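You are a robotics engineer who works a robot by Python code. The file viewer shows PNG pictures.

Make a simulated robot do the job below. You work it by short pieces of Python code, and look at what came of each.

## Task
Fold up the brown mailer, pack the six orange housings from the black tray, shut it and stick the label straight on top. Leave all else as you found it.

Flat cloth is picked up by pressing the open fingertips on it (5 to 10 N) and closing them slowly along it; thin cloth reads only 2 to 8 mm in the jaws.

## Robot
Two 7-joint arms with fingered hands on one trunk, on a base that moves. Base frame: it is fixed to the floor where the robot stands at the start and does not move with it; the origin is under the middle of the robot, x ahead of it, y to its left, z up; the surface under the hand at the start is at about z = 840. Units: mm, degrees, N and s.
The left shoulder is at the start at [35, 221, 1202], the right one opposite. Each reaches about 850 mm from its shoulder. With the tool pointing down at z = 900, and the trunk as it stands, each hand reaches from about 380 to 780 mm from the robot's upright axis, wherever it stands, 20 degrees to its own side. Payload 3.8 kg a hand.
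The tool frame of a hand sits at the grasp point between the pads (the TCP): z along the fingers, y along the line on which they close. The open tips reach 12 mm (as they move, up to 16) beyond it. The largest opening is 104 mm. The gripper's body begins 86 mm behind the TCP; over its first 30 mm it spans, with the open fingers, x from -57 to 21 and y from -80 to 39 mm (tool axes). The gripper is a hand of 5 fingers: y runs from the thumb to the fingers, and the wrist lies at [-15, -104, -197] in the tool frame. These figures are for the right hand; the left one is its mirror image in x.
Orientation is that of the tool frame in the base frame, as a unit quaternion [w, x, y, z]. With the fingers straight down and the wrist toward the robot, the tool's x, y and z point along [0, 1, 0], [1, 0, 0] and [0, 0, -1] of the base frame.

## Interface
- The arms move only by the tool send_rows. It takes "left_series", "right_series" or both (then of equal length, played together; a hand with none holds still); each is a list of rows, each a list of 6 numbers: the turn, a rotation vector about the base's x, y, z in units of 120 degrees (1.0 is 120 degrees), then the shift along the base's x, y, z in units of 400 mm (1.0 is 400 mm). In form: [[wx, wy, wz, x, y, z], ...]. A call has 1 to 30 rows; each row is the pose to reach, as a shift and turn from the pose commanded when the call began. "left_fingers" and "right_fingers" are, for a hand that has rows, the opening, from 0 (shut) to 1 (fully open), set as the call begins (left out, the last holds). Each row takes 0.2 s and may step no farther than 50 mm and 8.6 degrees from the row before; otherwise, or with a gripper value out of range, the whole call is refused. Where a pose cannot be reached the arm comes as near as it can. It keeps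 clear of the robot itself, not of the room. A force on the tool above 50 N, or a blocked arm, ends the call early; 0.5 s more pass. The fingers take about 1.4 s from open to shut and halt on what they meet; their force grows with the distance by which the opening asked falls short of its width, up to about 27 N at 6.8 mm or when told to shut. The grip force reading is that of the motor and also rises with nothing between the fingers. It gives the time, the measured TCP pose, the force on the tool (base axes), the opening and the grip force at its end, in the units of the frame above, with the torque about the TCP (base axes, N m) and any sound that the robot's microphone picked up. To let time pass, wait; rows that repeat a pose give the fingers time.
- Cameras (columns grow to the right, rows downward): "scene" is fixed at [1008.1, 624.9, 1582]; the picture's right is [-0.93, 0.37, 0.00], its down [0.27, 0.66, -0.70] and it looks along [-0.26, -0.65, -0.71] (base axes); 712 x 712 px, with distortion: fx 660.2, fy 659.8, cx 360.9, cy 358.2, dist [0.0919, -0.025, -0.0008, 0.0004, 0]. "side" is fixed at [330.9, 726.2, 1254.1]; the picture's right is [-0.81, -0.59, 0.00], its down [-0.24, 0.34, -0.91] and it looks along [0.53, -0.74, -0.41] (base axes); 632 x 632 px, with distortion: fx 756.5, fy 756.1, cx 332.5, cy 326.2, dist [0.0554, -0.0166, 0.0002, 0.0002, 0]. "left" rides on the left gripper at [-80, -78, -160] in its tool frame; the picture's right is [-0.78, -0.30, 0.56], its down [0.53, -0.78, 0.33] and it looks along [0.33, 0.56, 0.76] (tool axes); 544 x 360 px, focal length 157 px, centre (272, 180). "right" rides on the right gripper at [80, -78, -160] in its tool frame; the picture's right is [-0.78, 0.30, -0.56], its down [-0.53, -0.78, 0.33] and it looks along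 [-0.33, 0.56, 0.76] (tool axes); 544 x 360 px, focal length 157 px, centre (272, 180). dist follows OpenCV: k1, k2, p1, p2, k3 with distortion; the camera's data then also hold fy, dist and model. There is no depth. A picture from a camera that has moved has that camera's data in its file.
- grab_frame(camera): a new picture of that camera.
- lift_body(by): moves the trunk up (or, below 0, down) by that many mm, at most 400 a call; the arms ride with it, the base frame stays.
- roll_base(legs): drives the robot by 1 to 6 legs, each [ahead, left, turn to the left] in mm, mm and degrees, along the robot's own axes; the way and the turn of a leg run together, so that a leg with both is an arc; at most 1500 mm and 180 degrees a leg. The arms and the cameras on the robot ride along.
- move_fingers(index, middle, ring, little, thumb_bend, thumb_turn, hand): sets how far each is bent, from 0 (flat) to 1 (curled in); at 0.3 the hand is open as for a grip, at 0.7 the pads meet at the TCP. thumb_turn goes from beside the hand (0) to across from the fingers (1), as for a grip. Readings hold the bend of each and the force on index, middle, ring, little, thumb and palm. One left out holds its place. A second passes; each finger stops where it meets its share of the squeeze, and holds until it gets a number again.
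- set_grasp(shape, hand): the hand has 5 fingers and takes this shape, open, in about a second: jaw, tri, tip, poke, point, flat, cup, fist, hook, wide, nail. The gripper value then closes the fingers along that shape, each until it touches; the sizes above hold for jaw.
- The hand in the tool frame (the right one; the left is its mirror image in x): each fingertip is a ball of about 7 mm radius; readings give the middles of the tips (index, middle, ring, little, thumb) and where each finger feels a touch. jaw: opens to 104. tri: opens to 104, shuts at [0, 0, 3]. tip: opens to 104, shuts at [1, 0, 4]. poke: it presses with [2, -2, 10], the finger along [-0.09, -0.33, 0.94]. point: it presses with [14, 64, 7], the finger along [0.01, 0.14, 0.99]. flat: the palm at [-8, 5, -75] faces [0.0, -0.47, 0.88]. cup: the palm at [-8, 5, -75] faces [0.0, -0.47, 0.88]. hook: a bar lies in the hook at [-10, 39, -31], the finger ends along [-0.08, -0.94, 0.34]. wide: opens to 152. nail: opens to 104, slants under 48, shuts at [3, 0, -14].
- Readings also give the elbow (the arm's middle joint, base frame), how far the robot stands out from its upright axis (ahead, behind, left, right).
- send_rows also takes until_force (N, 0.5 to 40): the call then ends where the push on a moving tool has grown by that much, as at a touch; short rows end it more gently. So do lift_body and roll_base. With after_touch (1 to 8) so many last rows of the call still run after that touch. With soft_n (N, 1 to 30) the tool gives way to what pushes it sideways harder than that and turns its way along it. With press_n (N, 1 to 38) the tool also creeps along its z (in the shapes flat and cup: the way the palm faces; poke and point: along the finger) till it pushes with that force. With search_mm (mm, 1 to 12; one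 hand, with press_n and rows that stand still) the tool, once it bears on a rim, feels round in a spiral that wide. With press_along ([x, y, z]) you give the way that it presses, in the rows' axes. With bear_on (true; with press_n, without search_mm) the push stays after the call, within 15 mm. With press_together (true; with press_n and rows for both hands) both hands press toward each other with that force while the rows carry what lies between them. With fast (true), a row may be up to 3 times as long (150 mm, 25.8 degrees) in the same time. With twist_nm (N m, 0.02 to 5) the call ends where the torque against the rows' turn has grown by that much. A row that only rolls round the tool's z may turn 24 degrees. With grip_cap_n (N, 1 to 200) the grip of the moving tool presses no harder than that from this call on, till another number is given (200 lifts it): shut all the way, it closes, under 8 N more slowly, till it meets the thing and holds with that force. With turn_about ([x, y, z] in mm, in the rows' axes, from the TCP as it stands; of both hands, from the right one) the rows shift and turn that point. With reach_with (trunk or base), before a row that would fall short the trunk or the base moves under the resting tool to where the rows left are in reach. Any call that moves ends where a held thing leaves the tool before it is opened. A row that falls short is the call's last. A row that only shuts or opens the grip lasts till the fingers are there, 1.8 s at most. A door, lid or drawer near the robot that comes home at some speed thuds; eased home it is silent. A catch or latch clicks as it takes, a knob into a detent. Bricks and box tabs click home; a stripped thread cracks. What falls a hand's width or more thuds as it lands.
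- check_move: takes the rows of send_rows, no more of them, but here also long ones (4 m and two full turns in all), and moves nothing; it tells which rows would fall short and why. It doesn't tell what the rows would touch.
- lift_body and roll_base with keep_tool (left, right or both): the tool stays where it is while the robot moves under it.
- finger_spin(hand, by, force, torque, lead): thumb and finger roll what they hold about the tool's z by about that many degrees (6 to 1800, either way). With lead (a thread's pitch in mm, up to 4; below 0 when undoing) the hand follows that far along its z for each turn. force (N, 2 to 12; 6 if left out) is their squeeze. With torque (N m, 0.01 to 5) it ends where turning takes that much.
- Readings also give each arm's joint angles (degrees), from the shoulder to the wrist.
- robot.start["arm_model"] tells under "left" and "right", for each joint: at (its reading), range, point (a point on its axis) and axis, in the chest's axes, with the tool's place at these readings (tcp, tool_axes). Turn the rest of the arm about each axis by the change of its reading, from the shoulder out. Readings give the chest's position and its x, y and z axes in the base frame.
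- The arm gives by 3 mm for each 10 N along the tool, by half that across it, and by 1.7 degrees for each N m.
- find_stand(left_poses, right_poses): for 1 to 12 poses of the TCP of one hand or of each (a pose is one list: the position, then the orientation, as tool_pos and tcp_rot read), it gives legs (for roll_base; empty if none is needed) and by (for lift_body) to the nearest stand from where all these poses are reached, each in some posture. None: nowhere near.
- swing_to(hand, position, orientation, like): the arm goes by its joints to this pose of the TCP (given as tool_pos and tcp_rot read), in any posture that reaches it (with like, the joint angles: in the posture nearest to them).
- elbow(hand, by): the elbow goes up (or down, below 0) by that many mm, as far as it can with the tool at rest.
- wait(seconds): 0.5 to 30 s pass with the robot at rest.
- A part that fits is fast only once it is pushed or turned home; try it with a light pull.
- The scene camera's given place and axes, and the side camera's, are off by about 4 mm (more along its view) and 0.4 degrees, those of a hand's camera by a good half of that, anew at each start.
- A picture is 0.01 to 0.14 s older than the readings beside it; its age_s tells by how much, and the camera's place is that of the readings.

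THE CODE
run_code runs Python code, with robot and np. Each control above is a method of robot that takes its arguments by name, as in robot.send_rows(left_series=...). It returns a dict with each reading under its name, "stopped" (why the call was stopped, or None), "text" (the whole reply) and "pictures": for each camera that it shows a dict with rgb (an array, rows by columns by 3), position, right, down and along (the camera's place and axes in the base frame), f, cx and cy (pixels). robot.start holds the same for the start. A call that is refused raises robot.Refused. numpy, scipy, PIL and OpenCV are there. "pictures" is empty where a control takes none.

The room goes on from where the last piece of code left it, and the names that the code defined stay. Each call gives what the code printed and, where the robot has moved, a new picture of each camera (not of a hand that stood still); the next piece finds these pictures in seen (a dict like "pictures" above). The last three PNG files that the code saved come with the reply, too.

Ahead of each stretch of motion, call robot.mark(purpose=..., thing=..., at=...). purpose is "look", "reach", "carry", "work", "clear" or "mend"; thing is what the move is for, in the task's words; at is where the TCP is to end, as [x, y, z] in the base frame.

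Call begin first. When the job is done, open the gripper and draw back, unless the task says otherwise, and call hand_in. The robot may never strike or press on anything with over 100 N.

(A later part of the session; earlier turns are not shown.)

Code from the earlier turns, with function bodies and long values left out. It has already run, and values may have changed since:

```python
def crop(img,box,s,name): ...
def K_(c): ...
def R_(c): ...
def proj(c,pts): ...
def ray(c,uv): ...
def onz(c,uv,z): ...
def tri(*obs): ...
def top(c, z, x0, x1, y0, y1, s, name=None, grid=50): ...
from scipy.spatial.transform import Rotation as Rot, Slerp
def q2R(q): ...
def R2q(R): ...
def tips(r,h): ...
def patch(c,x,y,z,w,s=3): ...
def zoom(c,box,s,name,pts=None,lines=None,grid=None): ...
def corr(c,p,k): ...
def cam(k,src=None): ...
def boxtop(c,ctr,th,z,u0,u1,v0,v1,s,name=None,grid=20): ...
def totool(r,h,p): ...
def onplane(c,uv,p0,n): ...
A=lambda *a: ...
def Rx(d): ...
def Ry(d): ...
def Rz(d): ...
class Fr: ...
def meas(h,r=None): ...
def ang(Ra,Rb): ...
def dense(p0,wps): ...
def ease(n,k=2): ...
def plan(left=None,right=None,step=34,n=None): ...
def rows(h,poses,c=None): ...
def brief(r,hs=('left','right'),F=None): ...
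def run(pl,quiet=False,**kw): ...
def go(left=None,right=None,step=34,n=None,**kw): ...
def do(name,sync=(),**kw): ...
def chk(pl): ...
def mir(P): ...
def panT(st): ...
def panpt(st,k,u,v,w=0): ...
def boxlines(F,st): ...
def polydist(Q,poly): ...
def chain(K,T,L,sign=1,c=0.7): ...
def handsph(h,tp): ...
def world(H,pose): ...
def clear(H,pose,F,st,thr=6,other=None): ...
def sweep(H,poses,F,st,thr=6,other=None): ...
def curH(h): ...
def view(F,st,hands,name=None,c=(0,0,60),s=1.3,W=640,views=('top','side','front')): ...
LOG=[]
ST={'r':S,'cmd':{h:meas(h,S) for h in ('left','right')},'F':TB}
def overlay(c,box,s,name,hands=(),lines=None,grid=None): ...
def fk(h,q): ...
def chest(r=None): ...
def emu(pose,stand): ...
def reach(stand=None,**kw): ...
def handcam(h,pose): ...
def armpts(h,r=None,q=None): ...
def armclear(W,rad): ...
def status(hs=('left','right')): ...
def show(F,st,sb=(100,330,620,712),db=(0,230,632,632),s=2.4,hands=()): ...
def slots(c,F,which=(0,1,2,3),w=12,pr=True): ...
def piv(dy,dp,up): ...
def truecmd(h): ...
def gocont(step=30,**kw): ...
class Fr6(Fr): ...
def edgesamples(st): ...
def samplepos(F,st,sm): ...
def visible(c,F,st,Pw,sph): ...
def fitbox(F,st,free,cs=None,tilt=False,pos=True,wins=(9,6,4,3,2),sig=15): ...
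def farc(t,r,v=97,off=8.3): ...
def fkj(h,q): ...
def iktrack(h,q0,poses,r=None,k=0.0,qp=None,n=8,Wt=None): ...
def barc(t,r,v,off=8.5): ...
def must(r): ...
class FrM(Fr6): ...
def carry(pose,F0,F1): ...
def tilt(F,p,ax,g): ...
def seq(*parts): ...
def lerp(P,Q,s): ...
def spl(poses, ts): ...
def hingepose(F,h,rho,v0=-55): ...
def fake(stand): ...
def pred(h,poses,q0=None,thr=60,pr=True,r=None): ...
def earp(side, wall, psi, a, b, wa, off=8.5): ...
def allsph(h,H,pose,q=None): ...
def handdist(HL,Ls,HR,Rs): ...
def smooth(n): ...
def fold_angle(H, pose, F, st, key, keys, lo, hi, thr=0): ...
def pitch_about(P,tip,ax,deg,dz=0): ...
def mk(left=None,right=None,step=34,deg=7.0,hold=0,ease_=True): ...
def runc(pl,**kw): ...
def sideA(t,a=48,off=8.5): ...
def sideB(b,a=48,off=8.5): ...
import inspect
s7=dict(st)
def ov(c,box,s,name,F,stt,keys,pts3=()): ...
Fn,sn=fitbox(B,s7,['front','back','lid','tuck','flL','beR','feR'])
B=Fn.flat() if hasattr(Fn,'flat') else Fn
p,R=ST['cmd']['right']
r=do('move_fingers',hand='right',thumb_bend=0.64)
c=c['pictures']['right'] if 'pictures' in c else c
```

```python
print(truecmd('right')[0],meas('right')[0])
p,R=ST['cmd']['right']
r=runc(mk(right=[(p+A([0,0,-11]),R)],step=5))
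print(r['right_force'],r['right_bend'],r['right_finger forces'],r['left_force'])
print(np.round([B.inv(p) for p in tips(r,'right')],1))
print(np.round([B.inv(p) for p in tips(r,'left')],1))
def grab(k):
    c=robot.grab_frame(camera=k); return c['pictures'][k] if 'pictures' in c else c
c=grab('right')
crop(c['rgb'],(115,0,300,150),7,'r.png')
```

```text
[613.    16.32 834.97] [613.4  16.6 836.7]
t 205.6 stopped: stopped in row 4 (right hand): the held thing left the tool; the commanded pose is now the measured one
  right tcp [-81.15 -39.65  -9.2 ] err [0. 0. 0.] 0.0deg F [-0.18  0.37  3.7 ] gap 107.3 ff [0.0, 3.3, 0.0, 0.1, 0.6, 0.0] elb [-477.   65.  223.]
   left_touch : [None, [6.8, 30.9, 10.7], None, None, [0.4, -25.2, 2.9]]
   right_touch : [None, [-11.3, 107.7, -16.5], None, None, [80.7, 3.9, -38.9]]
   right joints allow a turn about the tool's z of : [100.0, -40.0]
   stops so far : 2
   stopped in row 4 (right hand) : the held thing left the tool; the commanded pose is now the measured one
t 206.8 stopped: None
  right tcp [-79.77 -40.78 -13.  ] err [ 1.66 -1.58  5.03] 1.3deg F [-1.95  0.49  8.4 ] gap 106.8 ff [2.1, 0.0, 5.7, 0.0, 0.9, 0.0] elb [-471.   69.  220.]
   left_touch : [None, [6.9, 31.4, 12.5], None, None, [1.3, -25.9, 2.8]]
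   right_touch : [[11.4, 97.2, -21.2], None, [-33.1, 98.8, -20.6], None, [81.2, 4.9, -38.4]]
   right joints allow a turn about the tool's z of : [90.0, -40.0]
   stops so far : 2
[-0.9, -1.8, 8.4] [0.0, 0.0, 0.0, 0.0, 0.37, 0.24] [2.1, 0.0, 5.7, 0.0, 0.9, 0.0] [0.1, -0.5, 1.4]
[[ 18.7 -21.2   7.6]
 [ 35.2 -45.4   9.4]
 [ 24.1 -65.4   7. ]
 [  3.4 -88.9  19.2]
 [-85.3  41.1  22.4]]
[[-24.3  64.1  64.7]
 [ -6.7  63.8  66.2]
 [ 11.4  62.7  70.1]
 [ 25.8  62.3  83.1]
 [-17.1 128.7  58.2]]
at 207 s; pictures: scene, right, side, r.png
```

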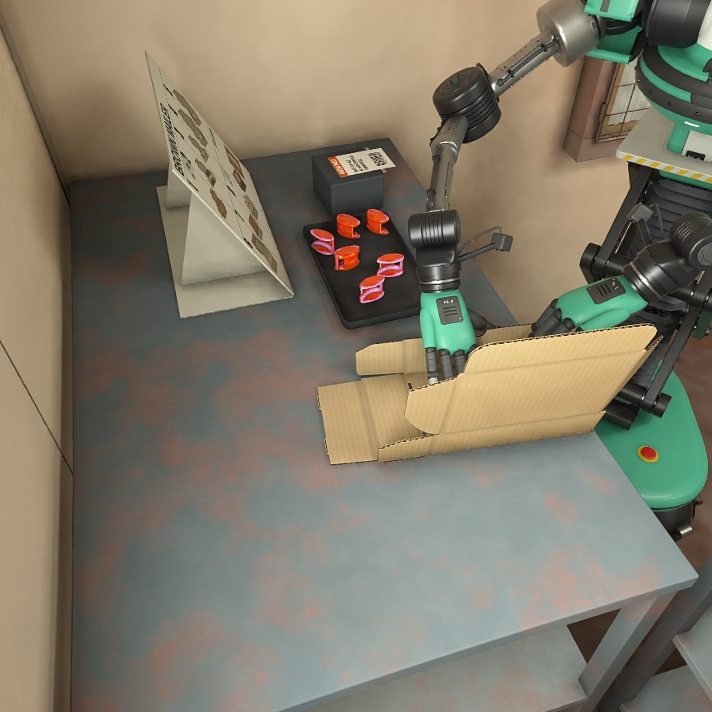

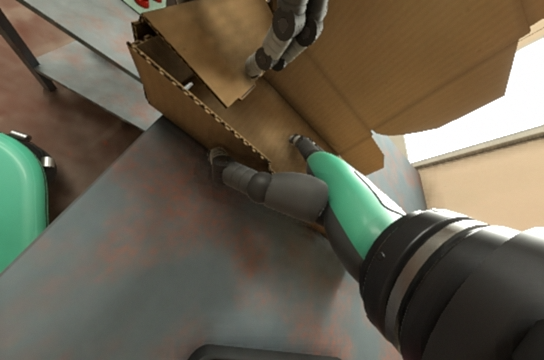

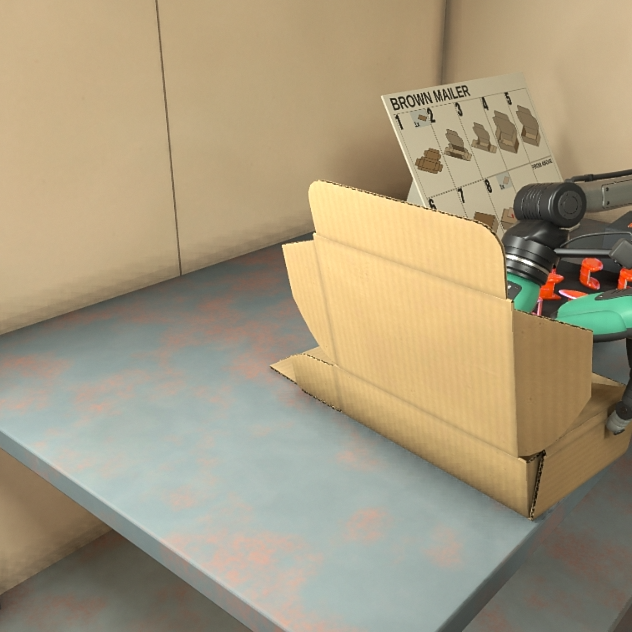

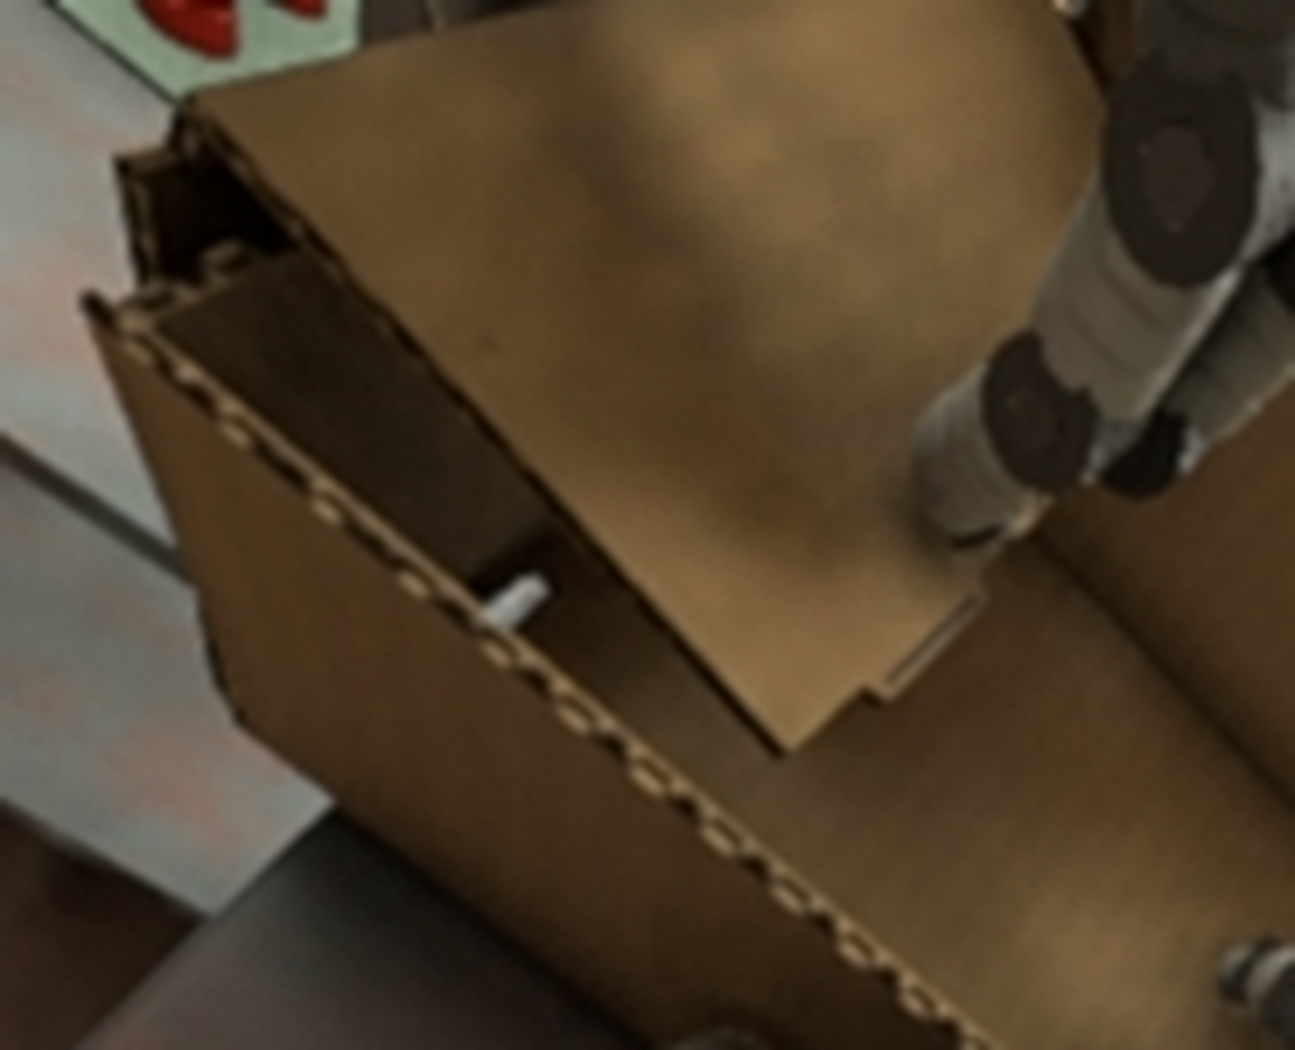

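```python
s8=dict(sn)
Fn,sn=fitbox(B,s8,['back','lid','tuck','flL','beR','feR','front'])
print(Fn.o,Fn.th,{k:round(float(v),1) for k,v in sn.items()},'delta',B.inv(Fn.o))
for h in ['left','right']:
    print(h,np.round([Fn.inv(p) for p in tips(ST['r'],h)],1))
s8=dict(sn); s8.update(front=82,outL=88,inL=62,feL=97)
ov(seen['right'],(115,0,300,150),7,'r.png',Fn,s8,['front','feL','outL','brL','inL','beL','back','flL'])
seen['left']=grab('left')
ov(seen['left'],(200,130,370,280),7,'s.png',Fn,s8,['front','feL','outL','brL','inL','beL','back','flL'])
```

```text
Fr6([594.3, 109.7, 842.0, 77.7, 0.0, 0.0]) {'back': 76.7, 'lid': 1.3, 'tuck': -3.0, 'flL': 34.5, 'beR': -2.7, 'feR': -5.9, 'front': 79.9} med 0.34 n 400
[594.33 109.67 842.  ] 77.73274136760617 {'front': 79.9, 'feL': 91.0, 'feR': -5.9, 'back': 76.7, 'lid': 1.3, 'flL': 34.5, 'tuck': -3.0, 'beR': -2.7, 'beL': 88.0, 'outL': 90.0, 'brL': 40.0, 'inL': 64.0} delta [ 6.73 -0.29  0.  ]
left [[-30.8  64.6  64.7]
 [-13.2  64.2  66.2]
 [  5.   63.   70.1]
 [ 19.3  62.5  83.1]
 [-23.3 129.1  58.2]]
right [[ 11.9 -21.    7.6]
 [ 28.3 -45.2   9.4]
 [ 17.1 -65.2   7. ]
 [ -3.7 -88.6  19.2]
 [-91.8  41.8  22.4]]
at 207 s; pictures: r.png, s.png
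```

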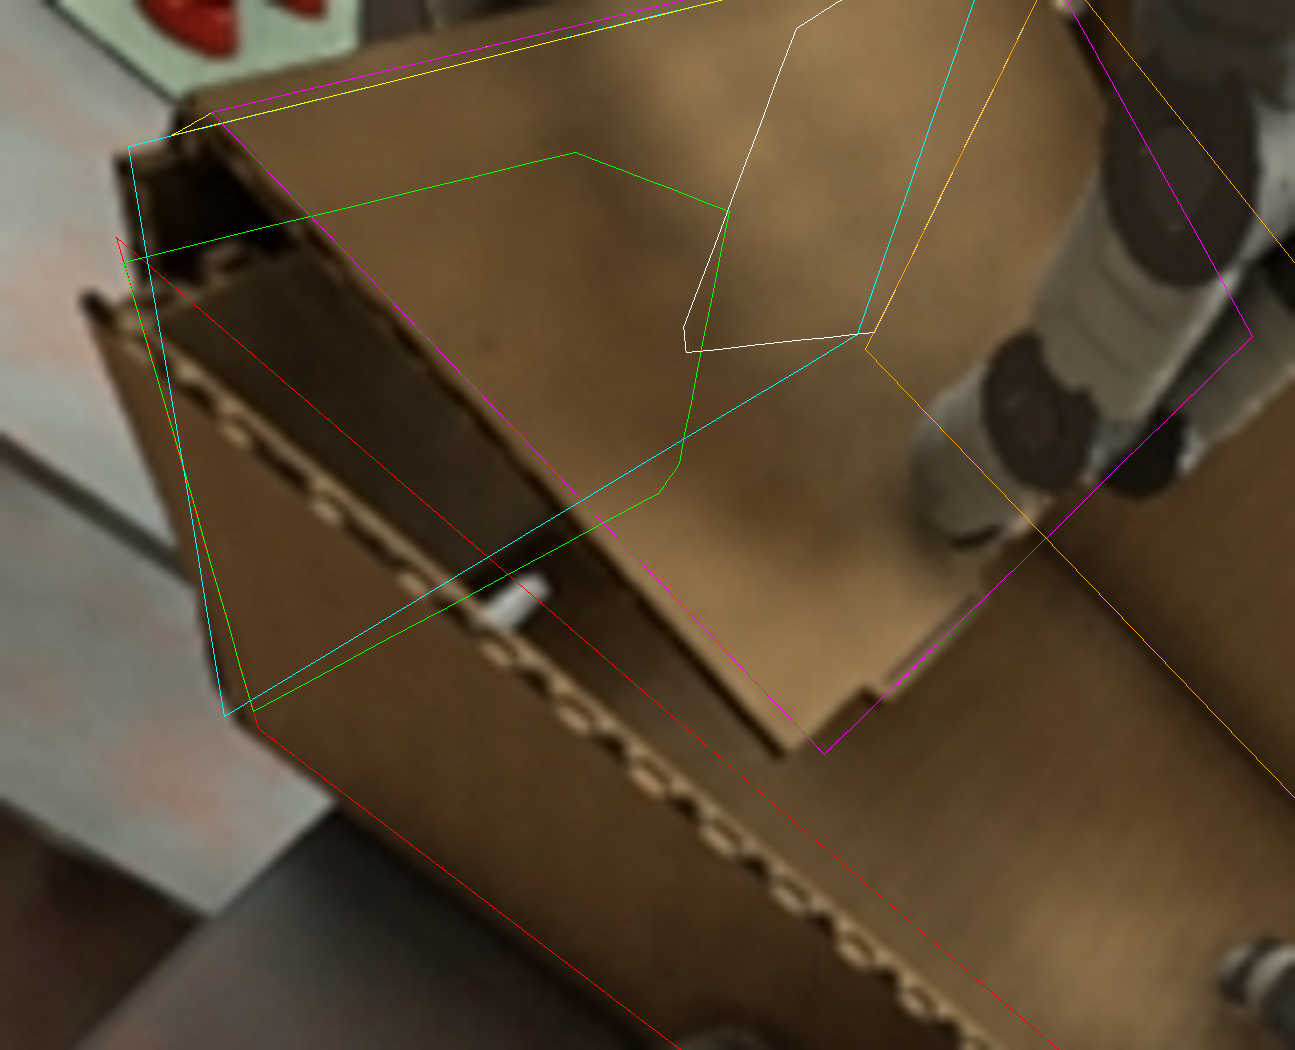

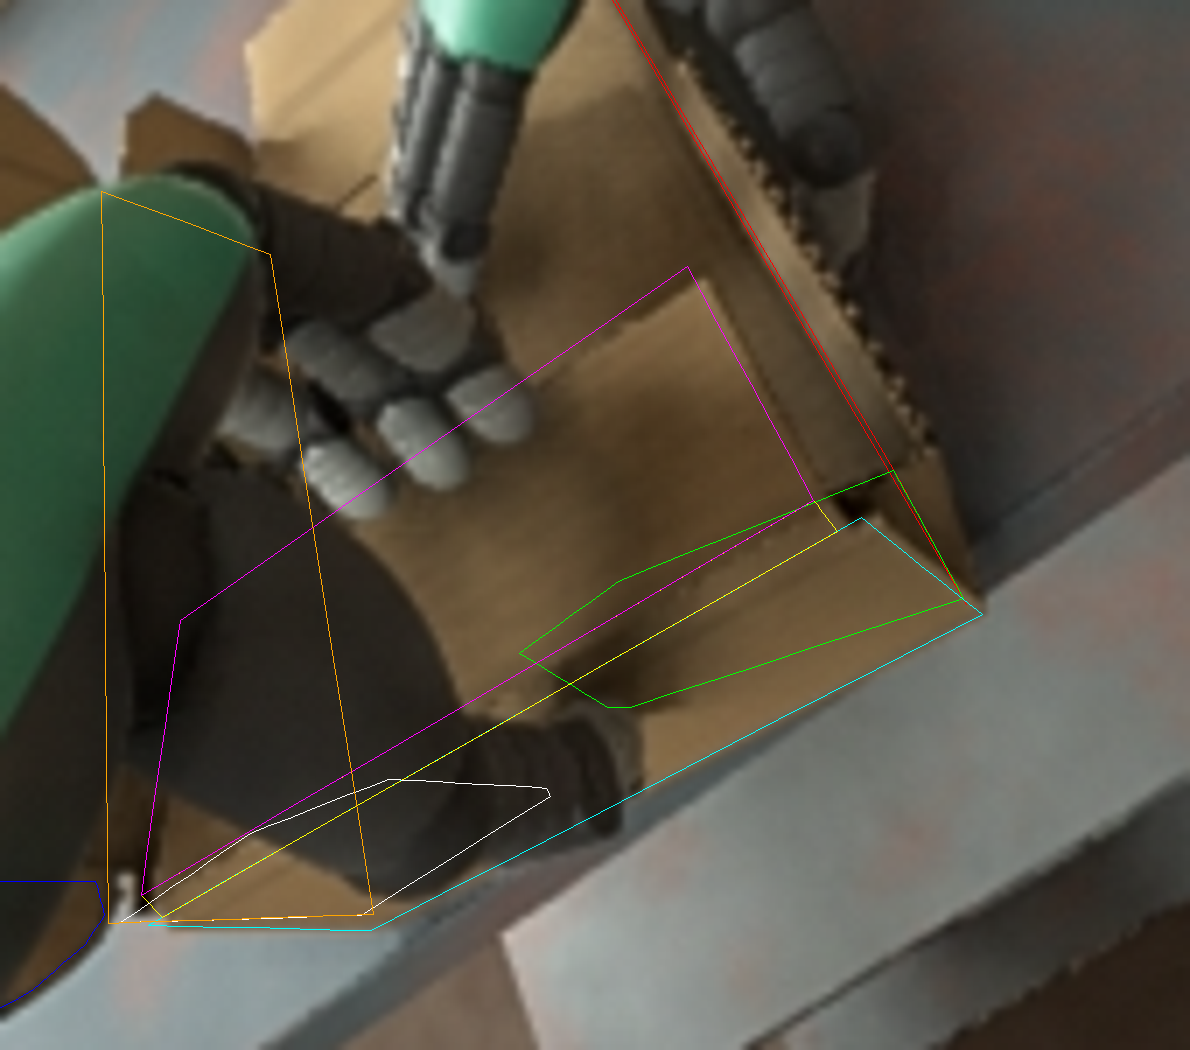

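```python
B=Fn.flat()
p,R=ST['cmd']['right']
r=runc(mk(right=[(p+A([0,0,-6]),R)],step=4),quiet=True)
print(r['stopped'],r['right_force'],r['right_finger forces'])
if r['right_force'][2]>13:
    r=do('move_fingers',hand='right',thumb_bend=0.69)
print(r['right_force'],r['right_bend'],r['right_finger forces'],r['left_force'])
print(np.round([B.inv(p) for p in tips(r,'right')],1))
c=grab('right')
crop(c['rgb'],(115,0,300,150),7,'r.png')
```

```text
None [-0.1, -0.5, 12.9] [1.8, 8.1, 2.4, 0.0, 1.4, 0.1]
[-0.1, -0.5, 12.9] [0.0, 0.0, 0.0, 0.0, 0.37, 0.24] [1.8, 8.1, 2.4, 0.0, 1.4, 0.1] [-0.4, -0.4, 1.4]
[[ 12.1 -22.    6.1]
 [ 26.1 -43.4   5.2]
 [ 15.8 -65.2   6.1]
 [ -5.  -88.9  17.1]
 [-92.2  41.9  20.8]]
at 208 s; pictures: scene, side, r.png
```

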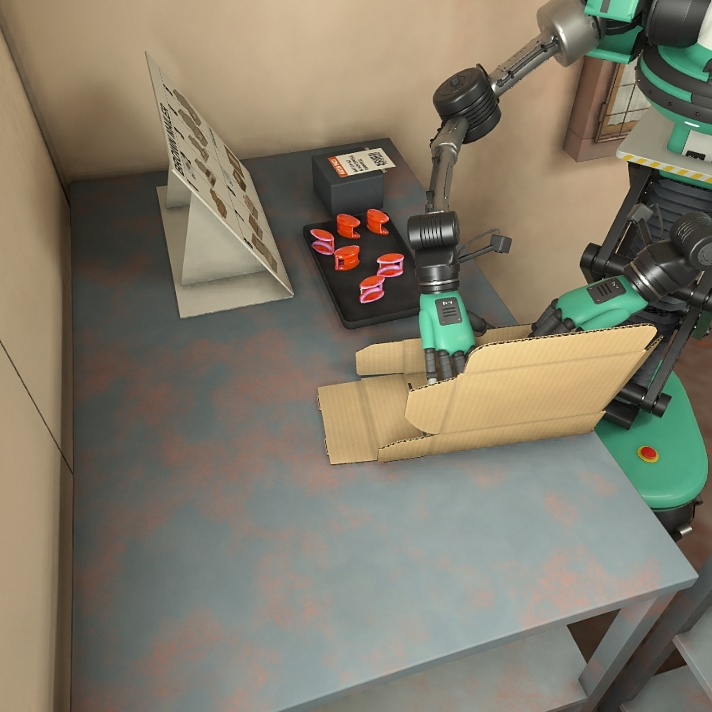

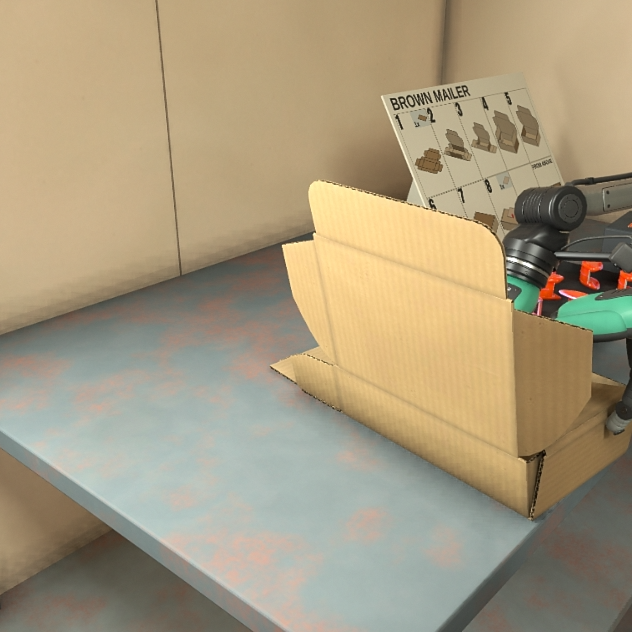

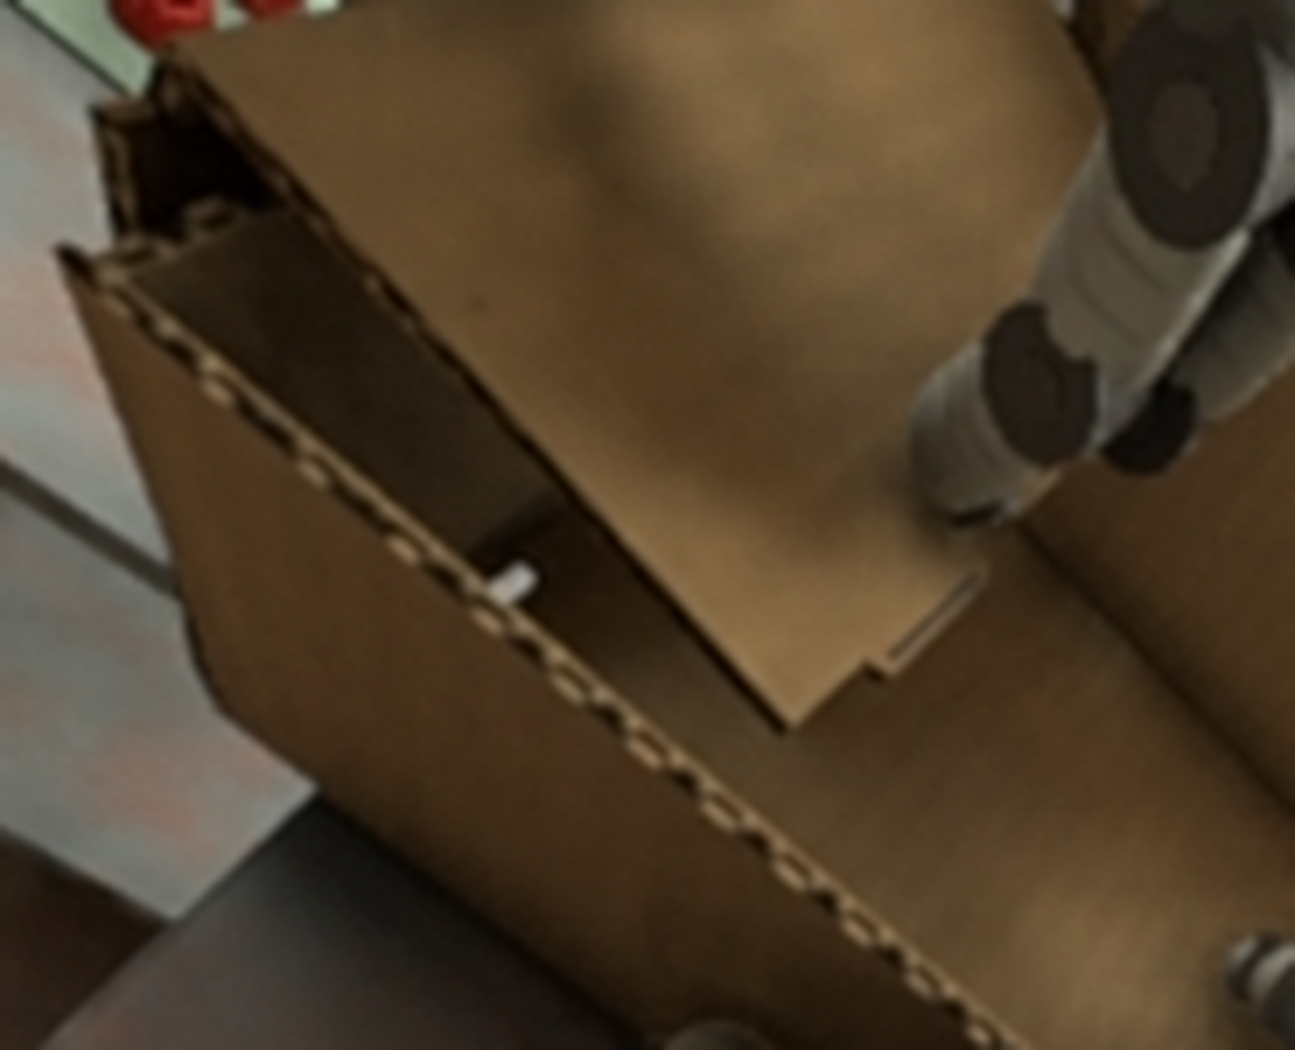

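```python
r=do('move_fingers',hand='right',thumb_bend=0.69)
print(r['right_force'],r['right_bend'],r['right_finger forces'],r['left_force'],r['right_touch'])
print(np.round([B.inv(p) for p in tips(r,'right')],1))
c=grab('right')
crop(c['rgb'],(115,0,300,150),7,'r.png')
FT2=A([3,32,4])
pl,Rl=ST['cmd']['left']; print(B.inv(pl+Rl@FT2), B.inv(pl))
for b in (104,110,116,125,135): print(b,sideB(b,46))
```

```text
[0.7, 1.2, 12.4] [0.0, 0.0, 0.0, 0.0, 0.38, 0.25] [0.1, 11.0, 1.1, 0.0, 0.1, 0.1] [0.9, 0.0, 1.8] [None, [-10.4, 111.5, -22.0], [-32.4, 100.5, -20.6], None, None]
[[  15.7  -21.3   10.8]
 [  26.3  -43.     5.4]
 [  17.4  -63.5    5.8]
 [  -4.8  -88.4   17.7]
 [-104.4   46.6   22.8]]
[-20.53  64.16  64.8 ] [-22.99  96.45  65.1 ]
104 (np.float64(67.08199595706664), np.float64(65.31307532771521))
110 (np.float64(67.45205595984608), np.float64(60.195919301805745))
116 (np.float64(68.34103054559262), np.float64(55.15419222664459))
125 (np.float64(70.62154125465317), np.float64(47.8487679837185))
135 (np.float64(74.41940323026544), np.float64(40.279596299695))
at 209 s; pictures: scene, right, side, r.png
```

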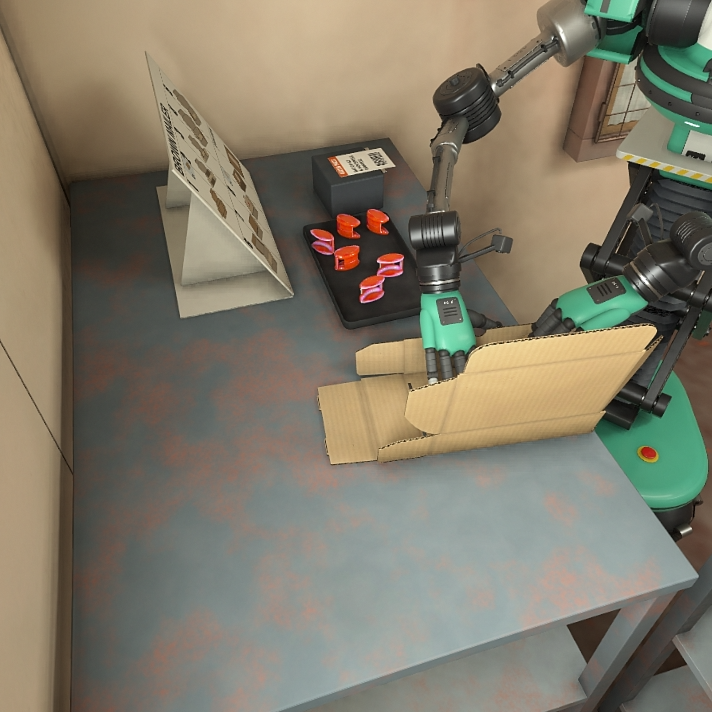

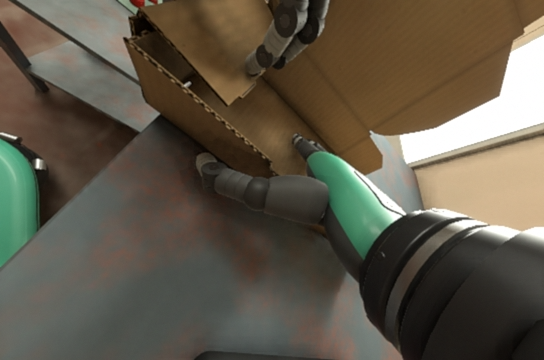

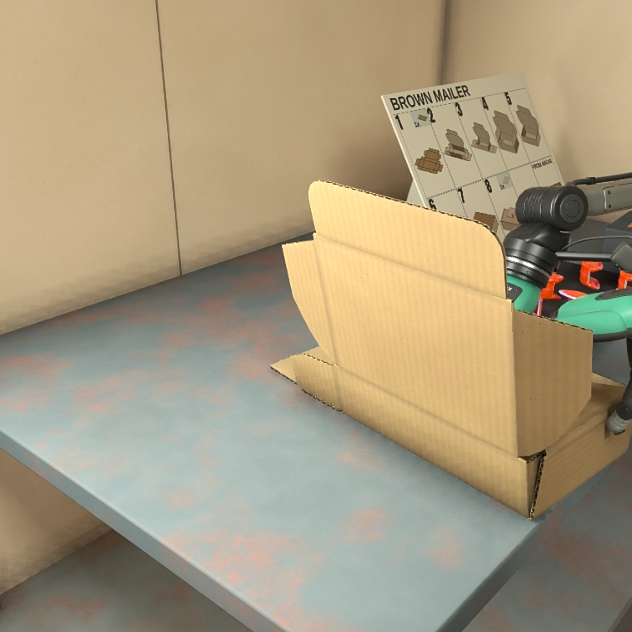

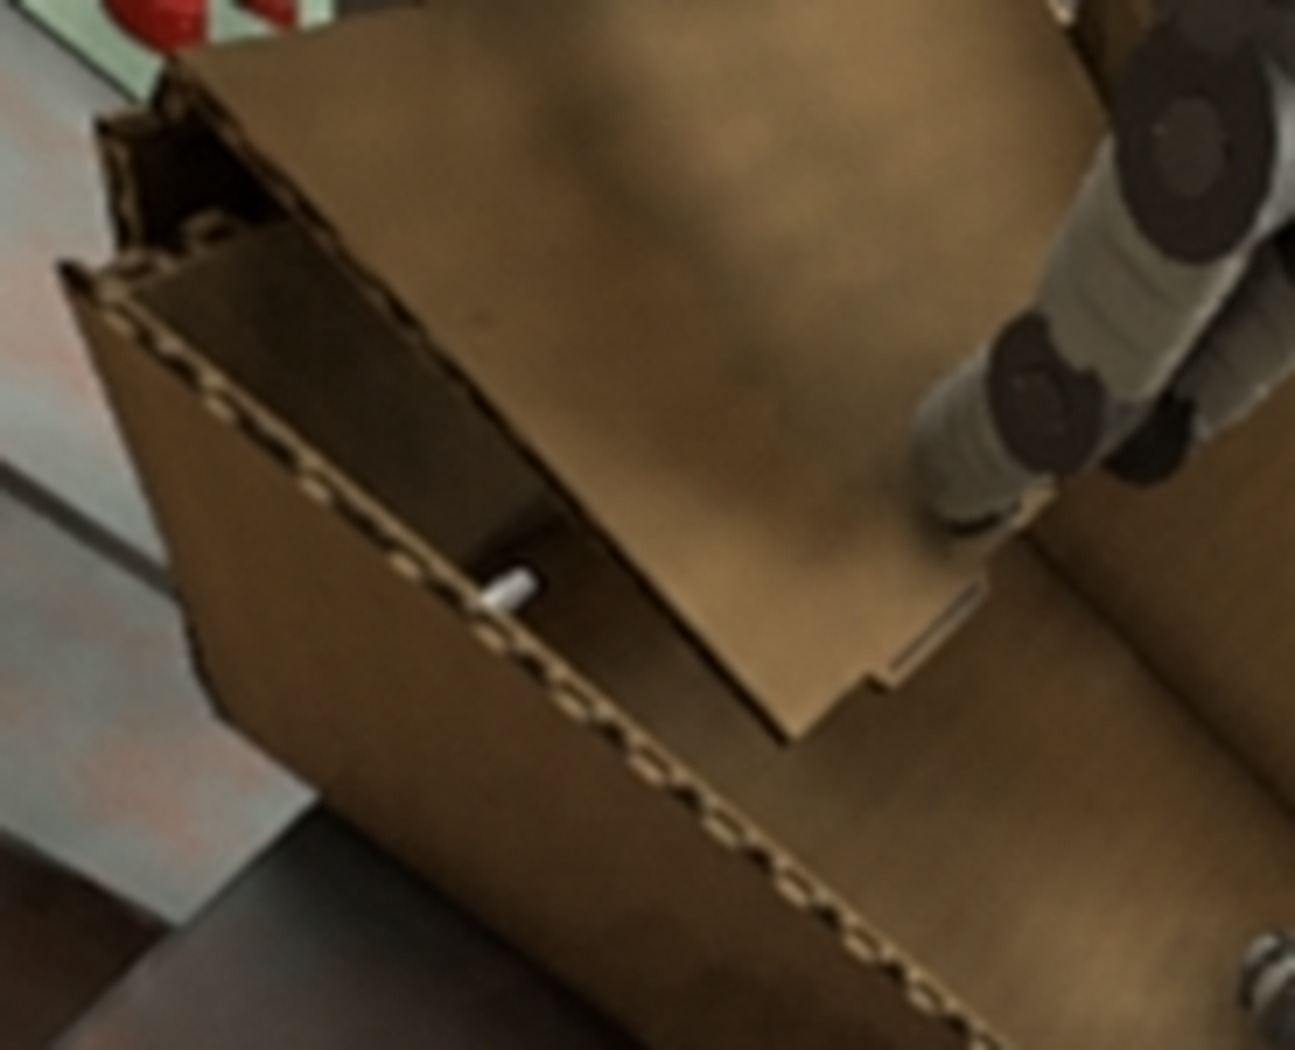

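```python
g=robot.grab_frame(camera='right')
print([k for k in g.keys()])
print(g.get('text'))
print(ST['r']['text'])
for L in LOG[-14:]:
    try:
        rr=L if isinstance(L,dict) else L[-1]
        print(rr['clock'],rr['right_bend'],rr['right_fingertips'][4],rr['right_finger forces'],rr['right_finger_force'])
    except Exception as e: print(type(L),e)
```

```text
['stopped', 'text', 'taken', 'pictures']
taken
clock: 209.4
left_tool_pos: [494.6, 108.0, 909.1]
left_tcp_rot: [0.042, 0.783, 0.619, 0.039]
left_force: [0.9, 0.0, 1.8]
left_mean force: [0.05, 0.19, 1.18]
left_wrist_torque: [-0.02, -0.05, 0.0]
left_finger_gap: 51.1
left_finger_force: 0.1
left_shape: jaw
left_bend: [0.51, 0.51, 0.51, 0.5, 0.5, 1.0]
left_finger forces: [0.0, 1.0, 0.1, 0.0, 0.1, 0.0]
left_fingertips: [[-6.9, 31.7, 4.9], [11.0, 31.4, 2.3], [28.9, 33.2, 0.0], [43.4, 34.9, -12.8], [-0.7, -33.3, 4.0]]
left_touch: [-, [7.6, 31.5, 10.4], -, -, -]
left_joint angles: [67.6, 28.8, -72.3, 90.4, 56.3, -51.0, 13.7]
left_elbow: [65.6, 257.4, 1083.9]
right_tool_pos: [614.6, 17.4, 825.7]
right_tcp_rot: [0.007, 0.073, 0.997, -0.021]
right_force: [0.7, 1.2, 12.4]
right_mean force: [1.13, 0.97, 13.71]
right_wrist_torque: [1.26, -0.33, -0.04]
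right_finger_gap: 124.6
right_finger_force: 6.4
right_shape: fingers
right_bend: [0.0, 0.0, 0.0, 0.0, 0.38, 0.25]
right_finger forces: [0.1, 11.0, 1.1, 0.0, 0.1, 0.1]
right_fingertips: [[10.7, 101.4, -31.5], [-11.6, 110.7, -26.1], [-31.5, 100.4, -25.7], [-55.0, 76.1, -36.2], [86.4, -14.3, -40.0]]
right_touch: [-, [-10.4, 111.5, -22.0], [-32.4, 100.5, -20.6], -, -]
right_joint angles: [58.0, 34.2, -57.4, 68.0, 73.4, -55.1, -27.7]
right_elbow: [424.6, -346.9, 1060.4]
trunk travel left (down, up): [-275.0, 181.0]
robot x, y, heading: [16.1, -177.6, 33.2]
stands out: [710.0, 377.0, 411.0, 442.0]
chest position: [11.2, -178.5, 1203.0]
chest axes: [[0.8337, 0.5455, -0.0861], [-0.5476, 0.8368, -0.0001], [0.072, 0.0472, 0.9963]]
stops so far: 2
183.0 [0.0, 0.0, 0.0, 0.0, 0.73, 0.25] [79.7, 2.4, -33.2] [1.3, 8.7, 8.6, 0.0, 4.7, 0.0] 12.0
183.9 [0.0, 0.0, 0.0, 0.0, 0.73, 0.25] [80.3, 5.1, -35.1] [2.2, 8.8, 7.9, 0.0, 5.9, 0.0] 12.2
191.1 [0.0, 0.0, 0.0, 0.0, 0.7, 0.25] [79.6, 3.5, -35.0] [2.0, 8.0, 9.3, 0.0, 6.0, 0.1] 12.2
195.3 [0.0, 0.0, 0.0, 0.0, 0.7, 0.25] [79.6, 3.5, -35.0] [1.9, 8.0, 9.1, 0.0, 5.9, 0.1] 12.3
196.6 [0.0, 0.0, 0.0, 0.0, 0.58, 0.24] [83.9, -6.6, -38.9] [0.1, 11.5, 7.6, 0.0, 0.0, 0.1] 9.9
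198.3 [0.0, 0.0, 0.0, 0.0, 0.59, 0.24] [85.1, -6.4, -39.2] [4.8, 12.7, 0.7, 0.0, 0.0, 0.0] 9.5
199.8 [0.0, 0.0, 0.0, 0.0, 0.58, 0.24] [85.8, -9.6, -39.7] [4.4, 9.4, 5.3, 0.1, 0.1, 0.0] 9.7
202.2 [0.0, 0.0, 0.03, 0.0, 0.58, 0.24] [85.3, -7.7, -38.4] [0.0, 6.3, 0.7, 0.0, 0.9, 0.0] 4.2
203.0 [0.0, 0.03, 0.0, 0.0, 0.56, 0.24] [83.9, -9.1, -38.5] [0.0, 4.4, 0.1, 0.0, 1.1, 0.1] 2.9
204.3 [0.0, 0.0, 0.0, 0.0, 0.43, 0.24] [84.2, -4.9, -37.6] [0.0, 2.8, 0.0, 0.0, 0.3, 0.0] 1.6
205.6 [0.0, 0.0, 0.0, 0.0, 0.38, 0.24] [81.9, -3.3, -38.1] [0.0, 3.3, 0.0, 0.1, 0.6, 0.0] 1.3
206.8 [0.0, 0.0, 0.0, 0.0, 0.37, 0.24] [81.3, -2.5, -36.1] [2.1, 0.0, 5.7, 0.0, 0.9, 0.0] 4.2
208.2 [0.0, 0.0, 0.0, 0.0, 0.37, 0.24] [81.6, -1.9, -38.3] [1.8, 8.1, 2.4, 0.0, 1.4, 0.1] 6.8
209.4 [0.0, 0.0, 0.0, 0.0, 0.38, 0.25] [86.4, -14.3, -40.0] [0.1, 11.0, 1.1, 0.0, 0.1, 0.1] 6.4
at 209 s; pictures: none, as the robot has not moved
```

```python
u0=-20.5
ps=[B.pose([u0,*sideB(112,47)],-90,5,tip=FT2),B.pose([u0,*sideB(122,47)],-90,2,tip=FT2),B.pose([u0,71,43],-90,0,tip=FT2)]
print([np.round(B.inv(p[0]),1) for p in ps], np.degrees(Rot.from_matrix(ST['cmd']['left'][1]@ps[0][1].T).magnitude()))
robot.mark(purpose='work',thing='brown mailer: roll the left side wall',at=[float(x) for x in ps[-1][0]])
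r=run(mk(left=ps,step=4),until_force=24)
print(r['left_force'],r['left_finger forces'],r['left_touch'],r['right_force'])
print(np.round([B.inv(p) for p in tips(r,'left')],1))
c=grab('right')
crop(c['rgb'],(115,0,300,150),7,'r.png')
```

```text
[array([-23.5,  99. ,  59.3]), array([-23.5, 101. ,  52.6]), array([-23.5, 103. ,  47. ])] 1.8774651705514436
t 211.3 stopped: None
  left tcp [-18.59 102.98  50.6 ] err [-0.17  0.77  3.6 ] 0.5deg F [-0.37 -2.03  4.3 ] gap 50.9 ff [0.0, 4.5, 0.0, 0.0, 0.0, 0.1] elb [ 29. 538. 245.]
   left_touch : [None, [10.1, 32.1, 12.0], None, None, None]
   right_touch : [[11.0, 96.9, -18.9], [-11.0, 110.4, -18.8], [-31.1, 98.3, -19.4], None, None]
   left joints allow a turn about the tool's z of : [80.0, -130.0]
   stops so far : 2
[1.9, -0.8, 4.3] [0.0, 4.5, 0.0, 0.0, 0.0, 0.1] [None, [10.1, 32.1, 12.0], None, None, None] [-0.5, 1.2, 13.0]
[[-30.5  72.   45.9]
 [-12.3  70.8  47. ]
 [  5.2  70.6  51. ]
 [ 19.7  69.   63.8]
 [-24.4 137.   46.3]]
at 211 s; pictures: scene, right, left, side, r.png
```

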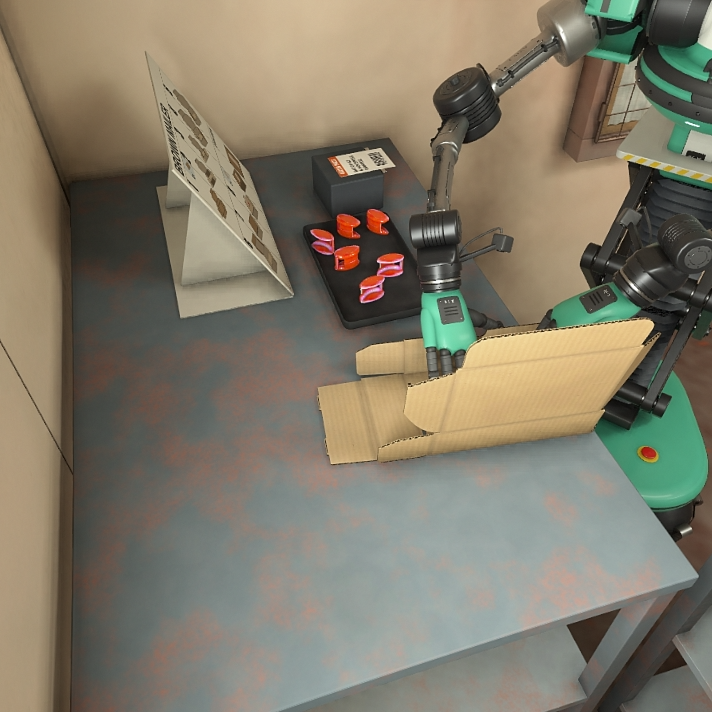

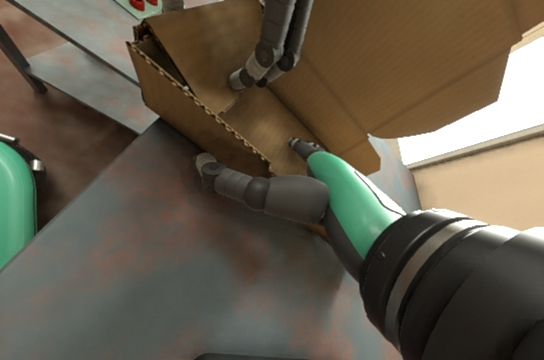

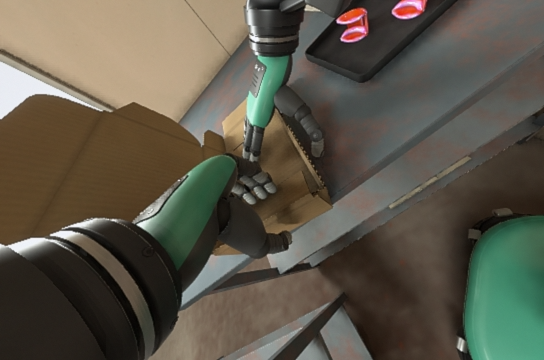

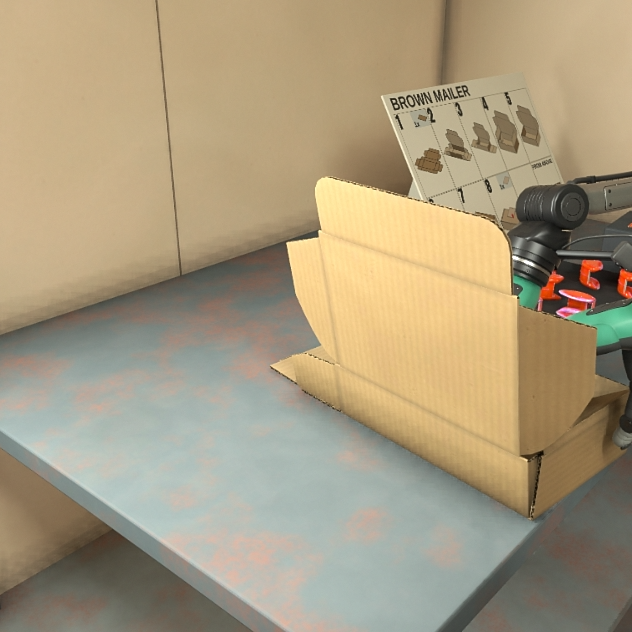

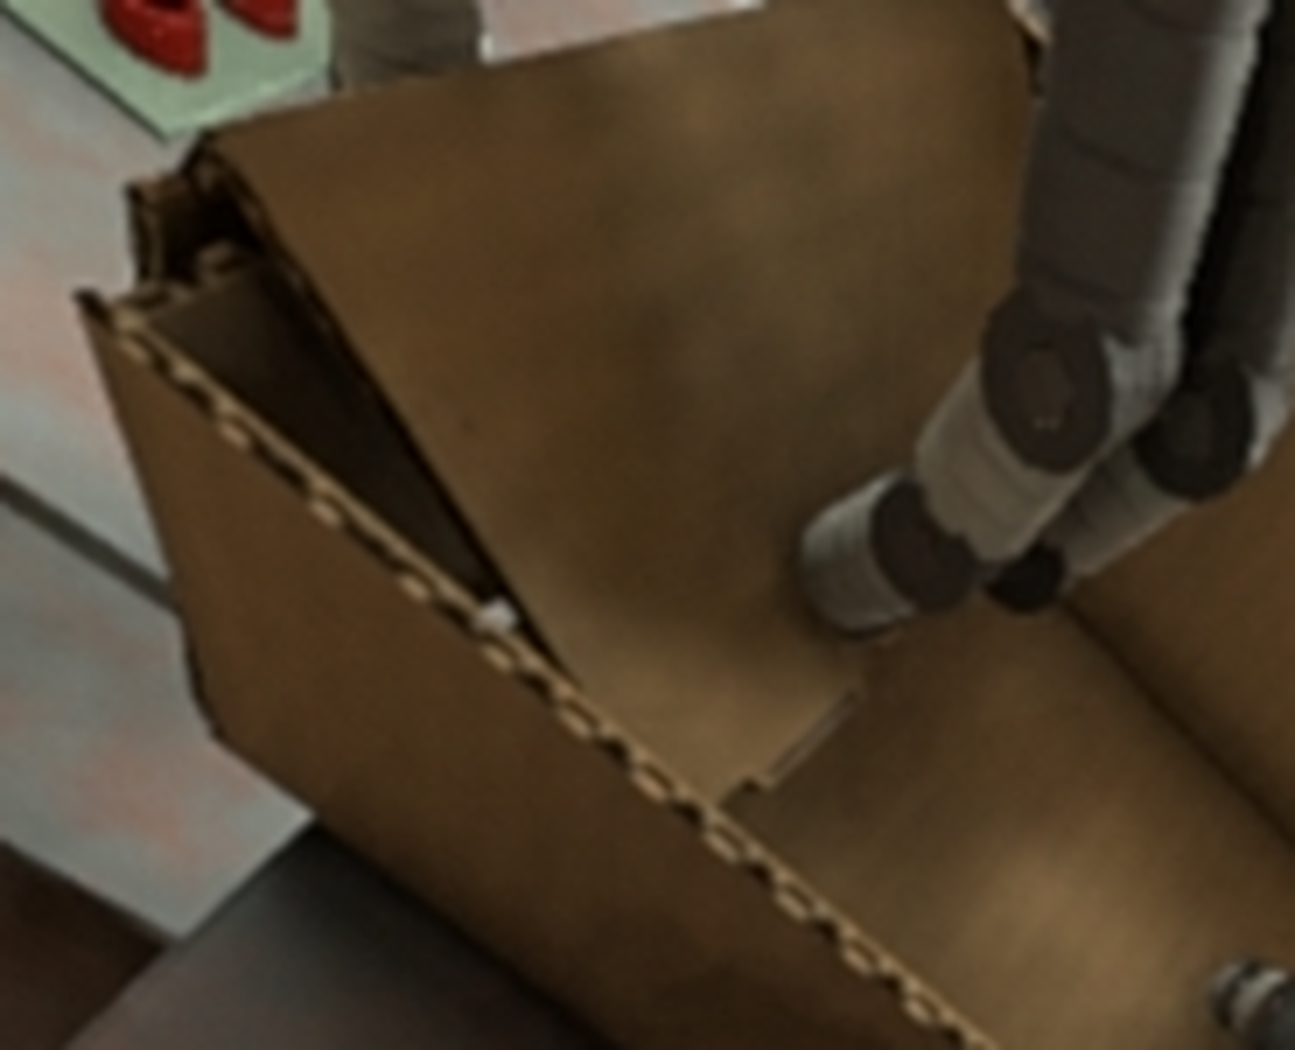

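```python
ut=-21
def show_l(r):
    print(r['stopped'],'F',r['left_force'],'ff',r['left_finger forces'],'gap',r['left_finger_gap'],[ (k,v) for k,v in r.items() if 'sound' in k or 'hear' in k])
    print(np.round([B.inv(p) for p in tips(r,'left')],1)[[0,1,2,4]].tolist())
r=runc(mk(left=[B.pose([ut,106,39],-90,-3)],step=5),left_fingers=0.32,quiet=True); show_l(r); must(r)
r=runc(mk(left=[B.pose([ut,111.5,34],-90,-6)],step=5),left_fingers=0.17,quiet=True); show_l(r); must(r)
c=grab('right')
crop(c['rgb'],(115,0,300,150),7,'r.png')
```

```text
None F [3.9, -2.1, 12.2] ff [7.4, 1.3, 4.4, 0.0, 1.0, 0.1] gap 43.9 []
[[-28.7, 72.1, 42.8], [-11.9, 70.9, 42.7], [3.7, 76.8, 47.1], [-22.5, 127.0, 46.2]]
None F [6.1, -4.1, 18.6] ff [12.3, 4.0, 3.0, 0.0, 0.2, 0.0] gap 45.2 []
[[-29.9, 73.0, 42.0], [-12.3, 71.3, 43.7], [3.6, 77.2, 46.5], [-22.8, 127.6, 47.7]]
at 214 s; pictures: scene, left, side, r.png
```

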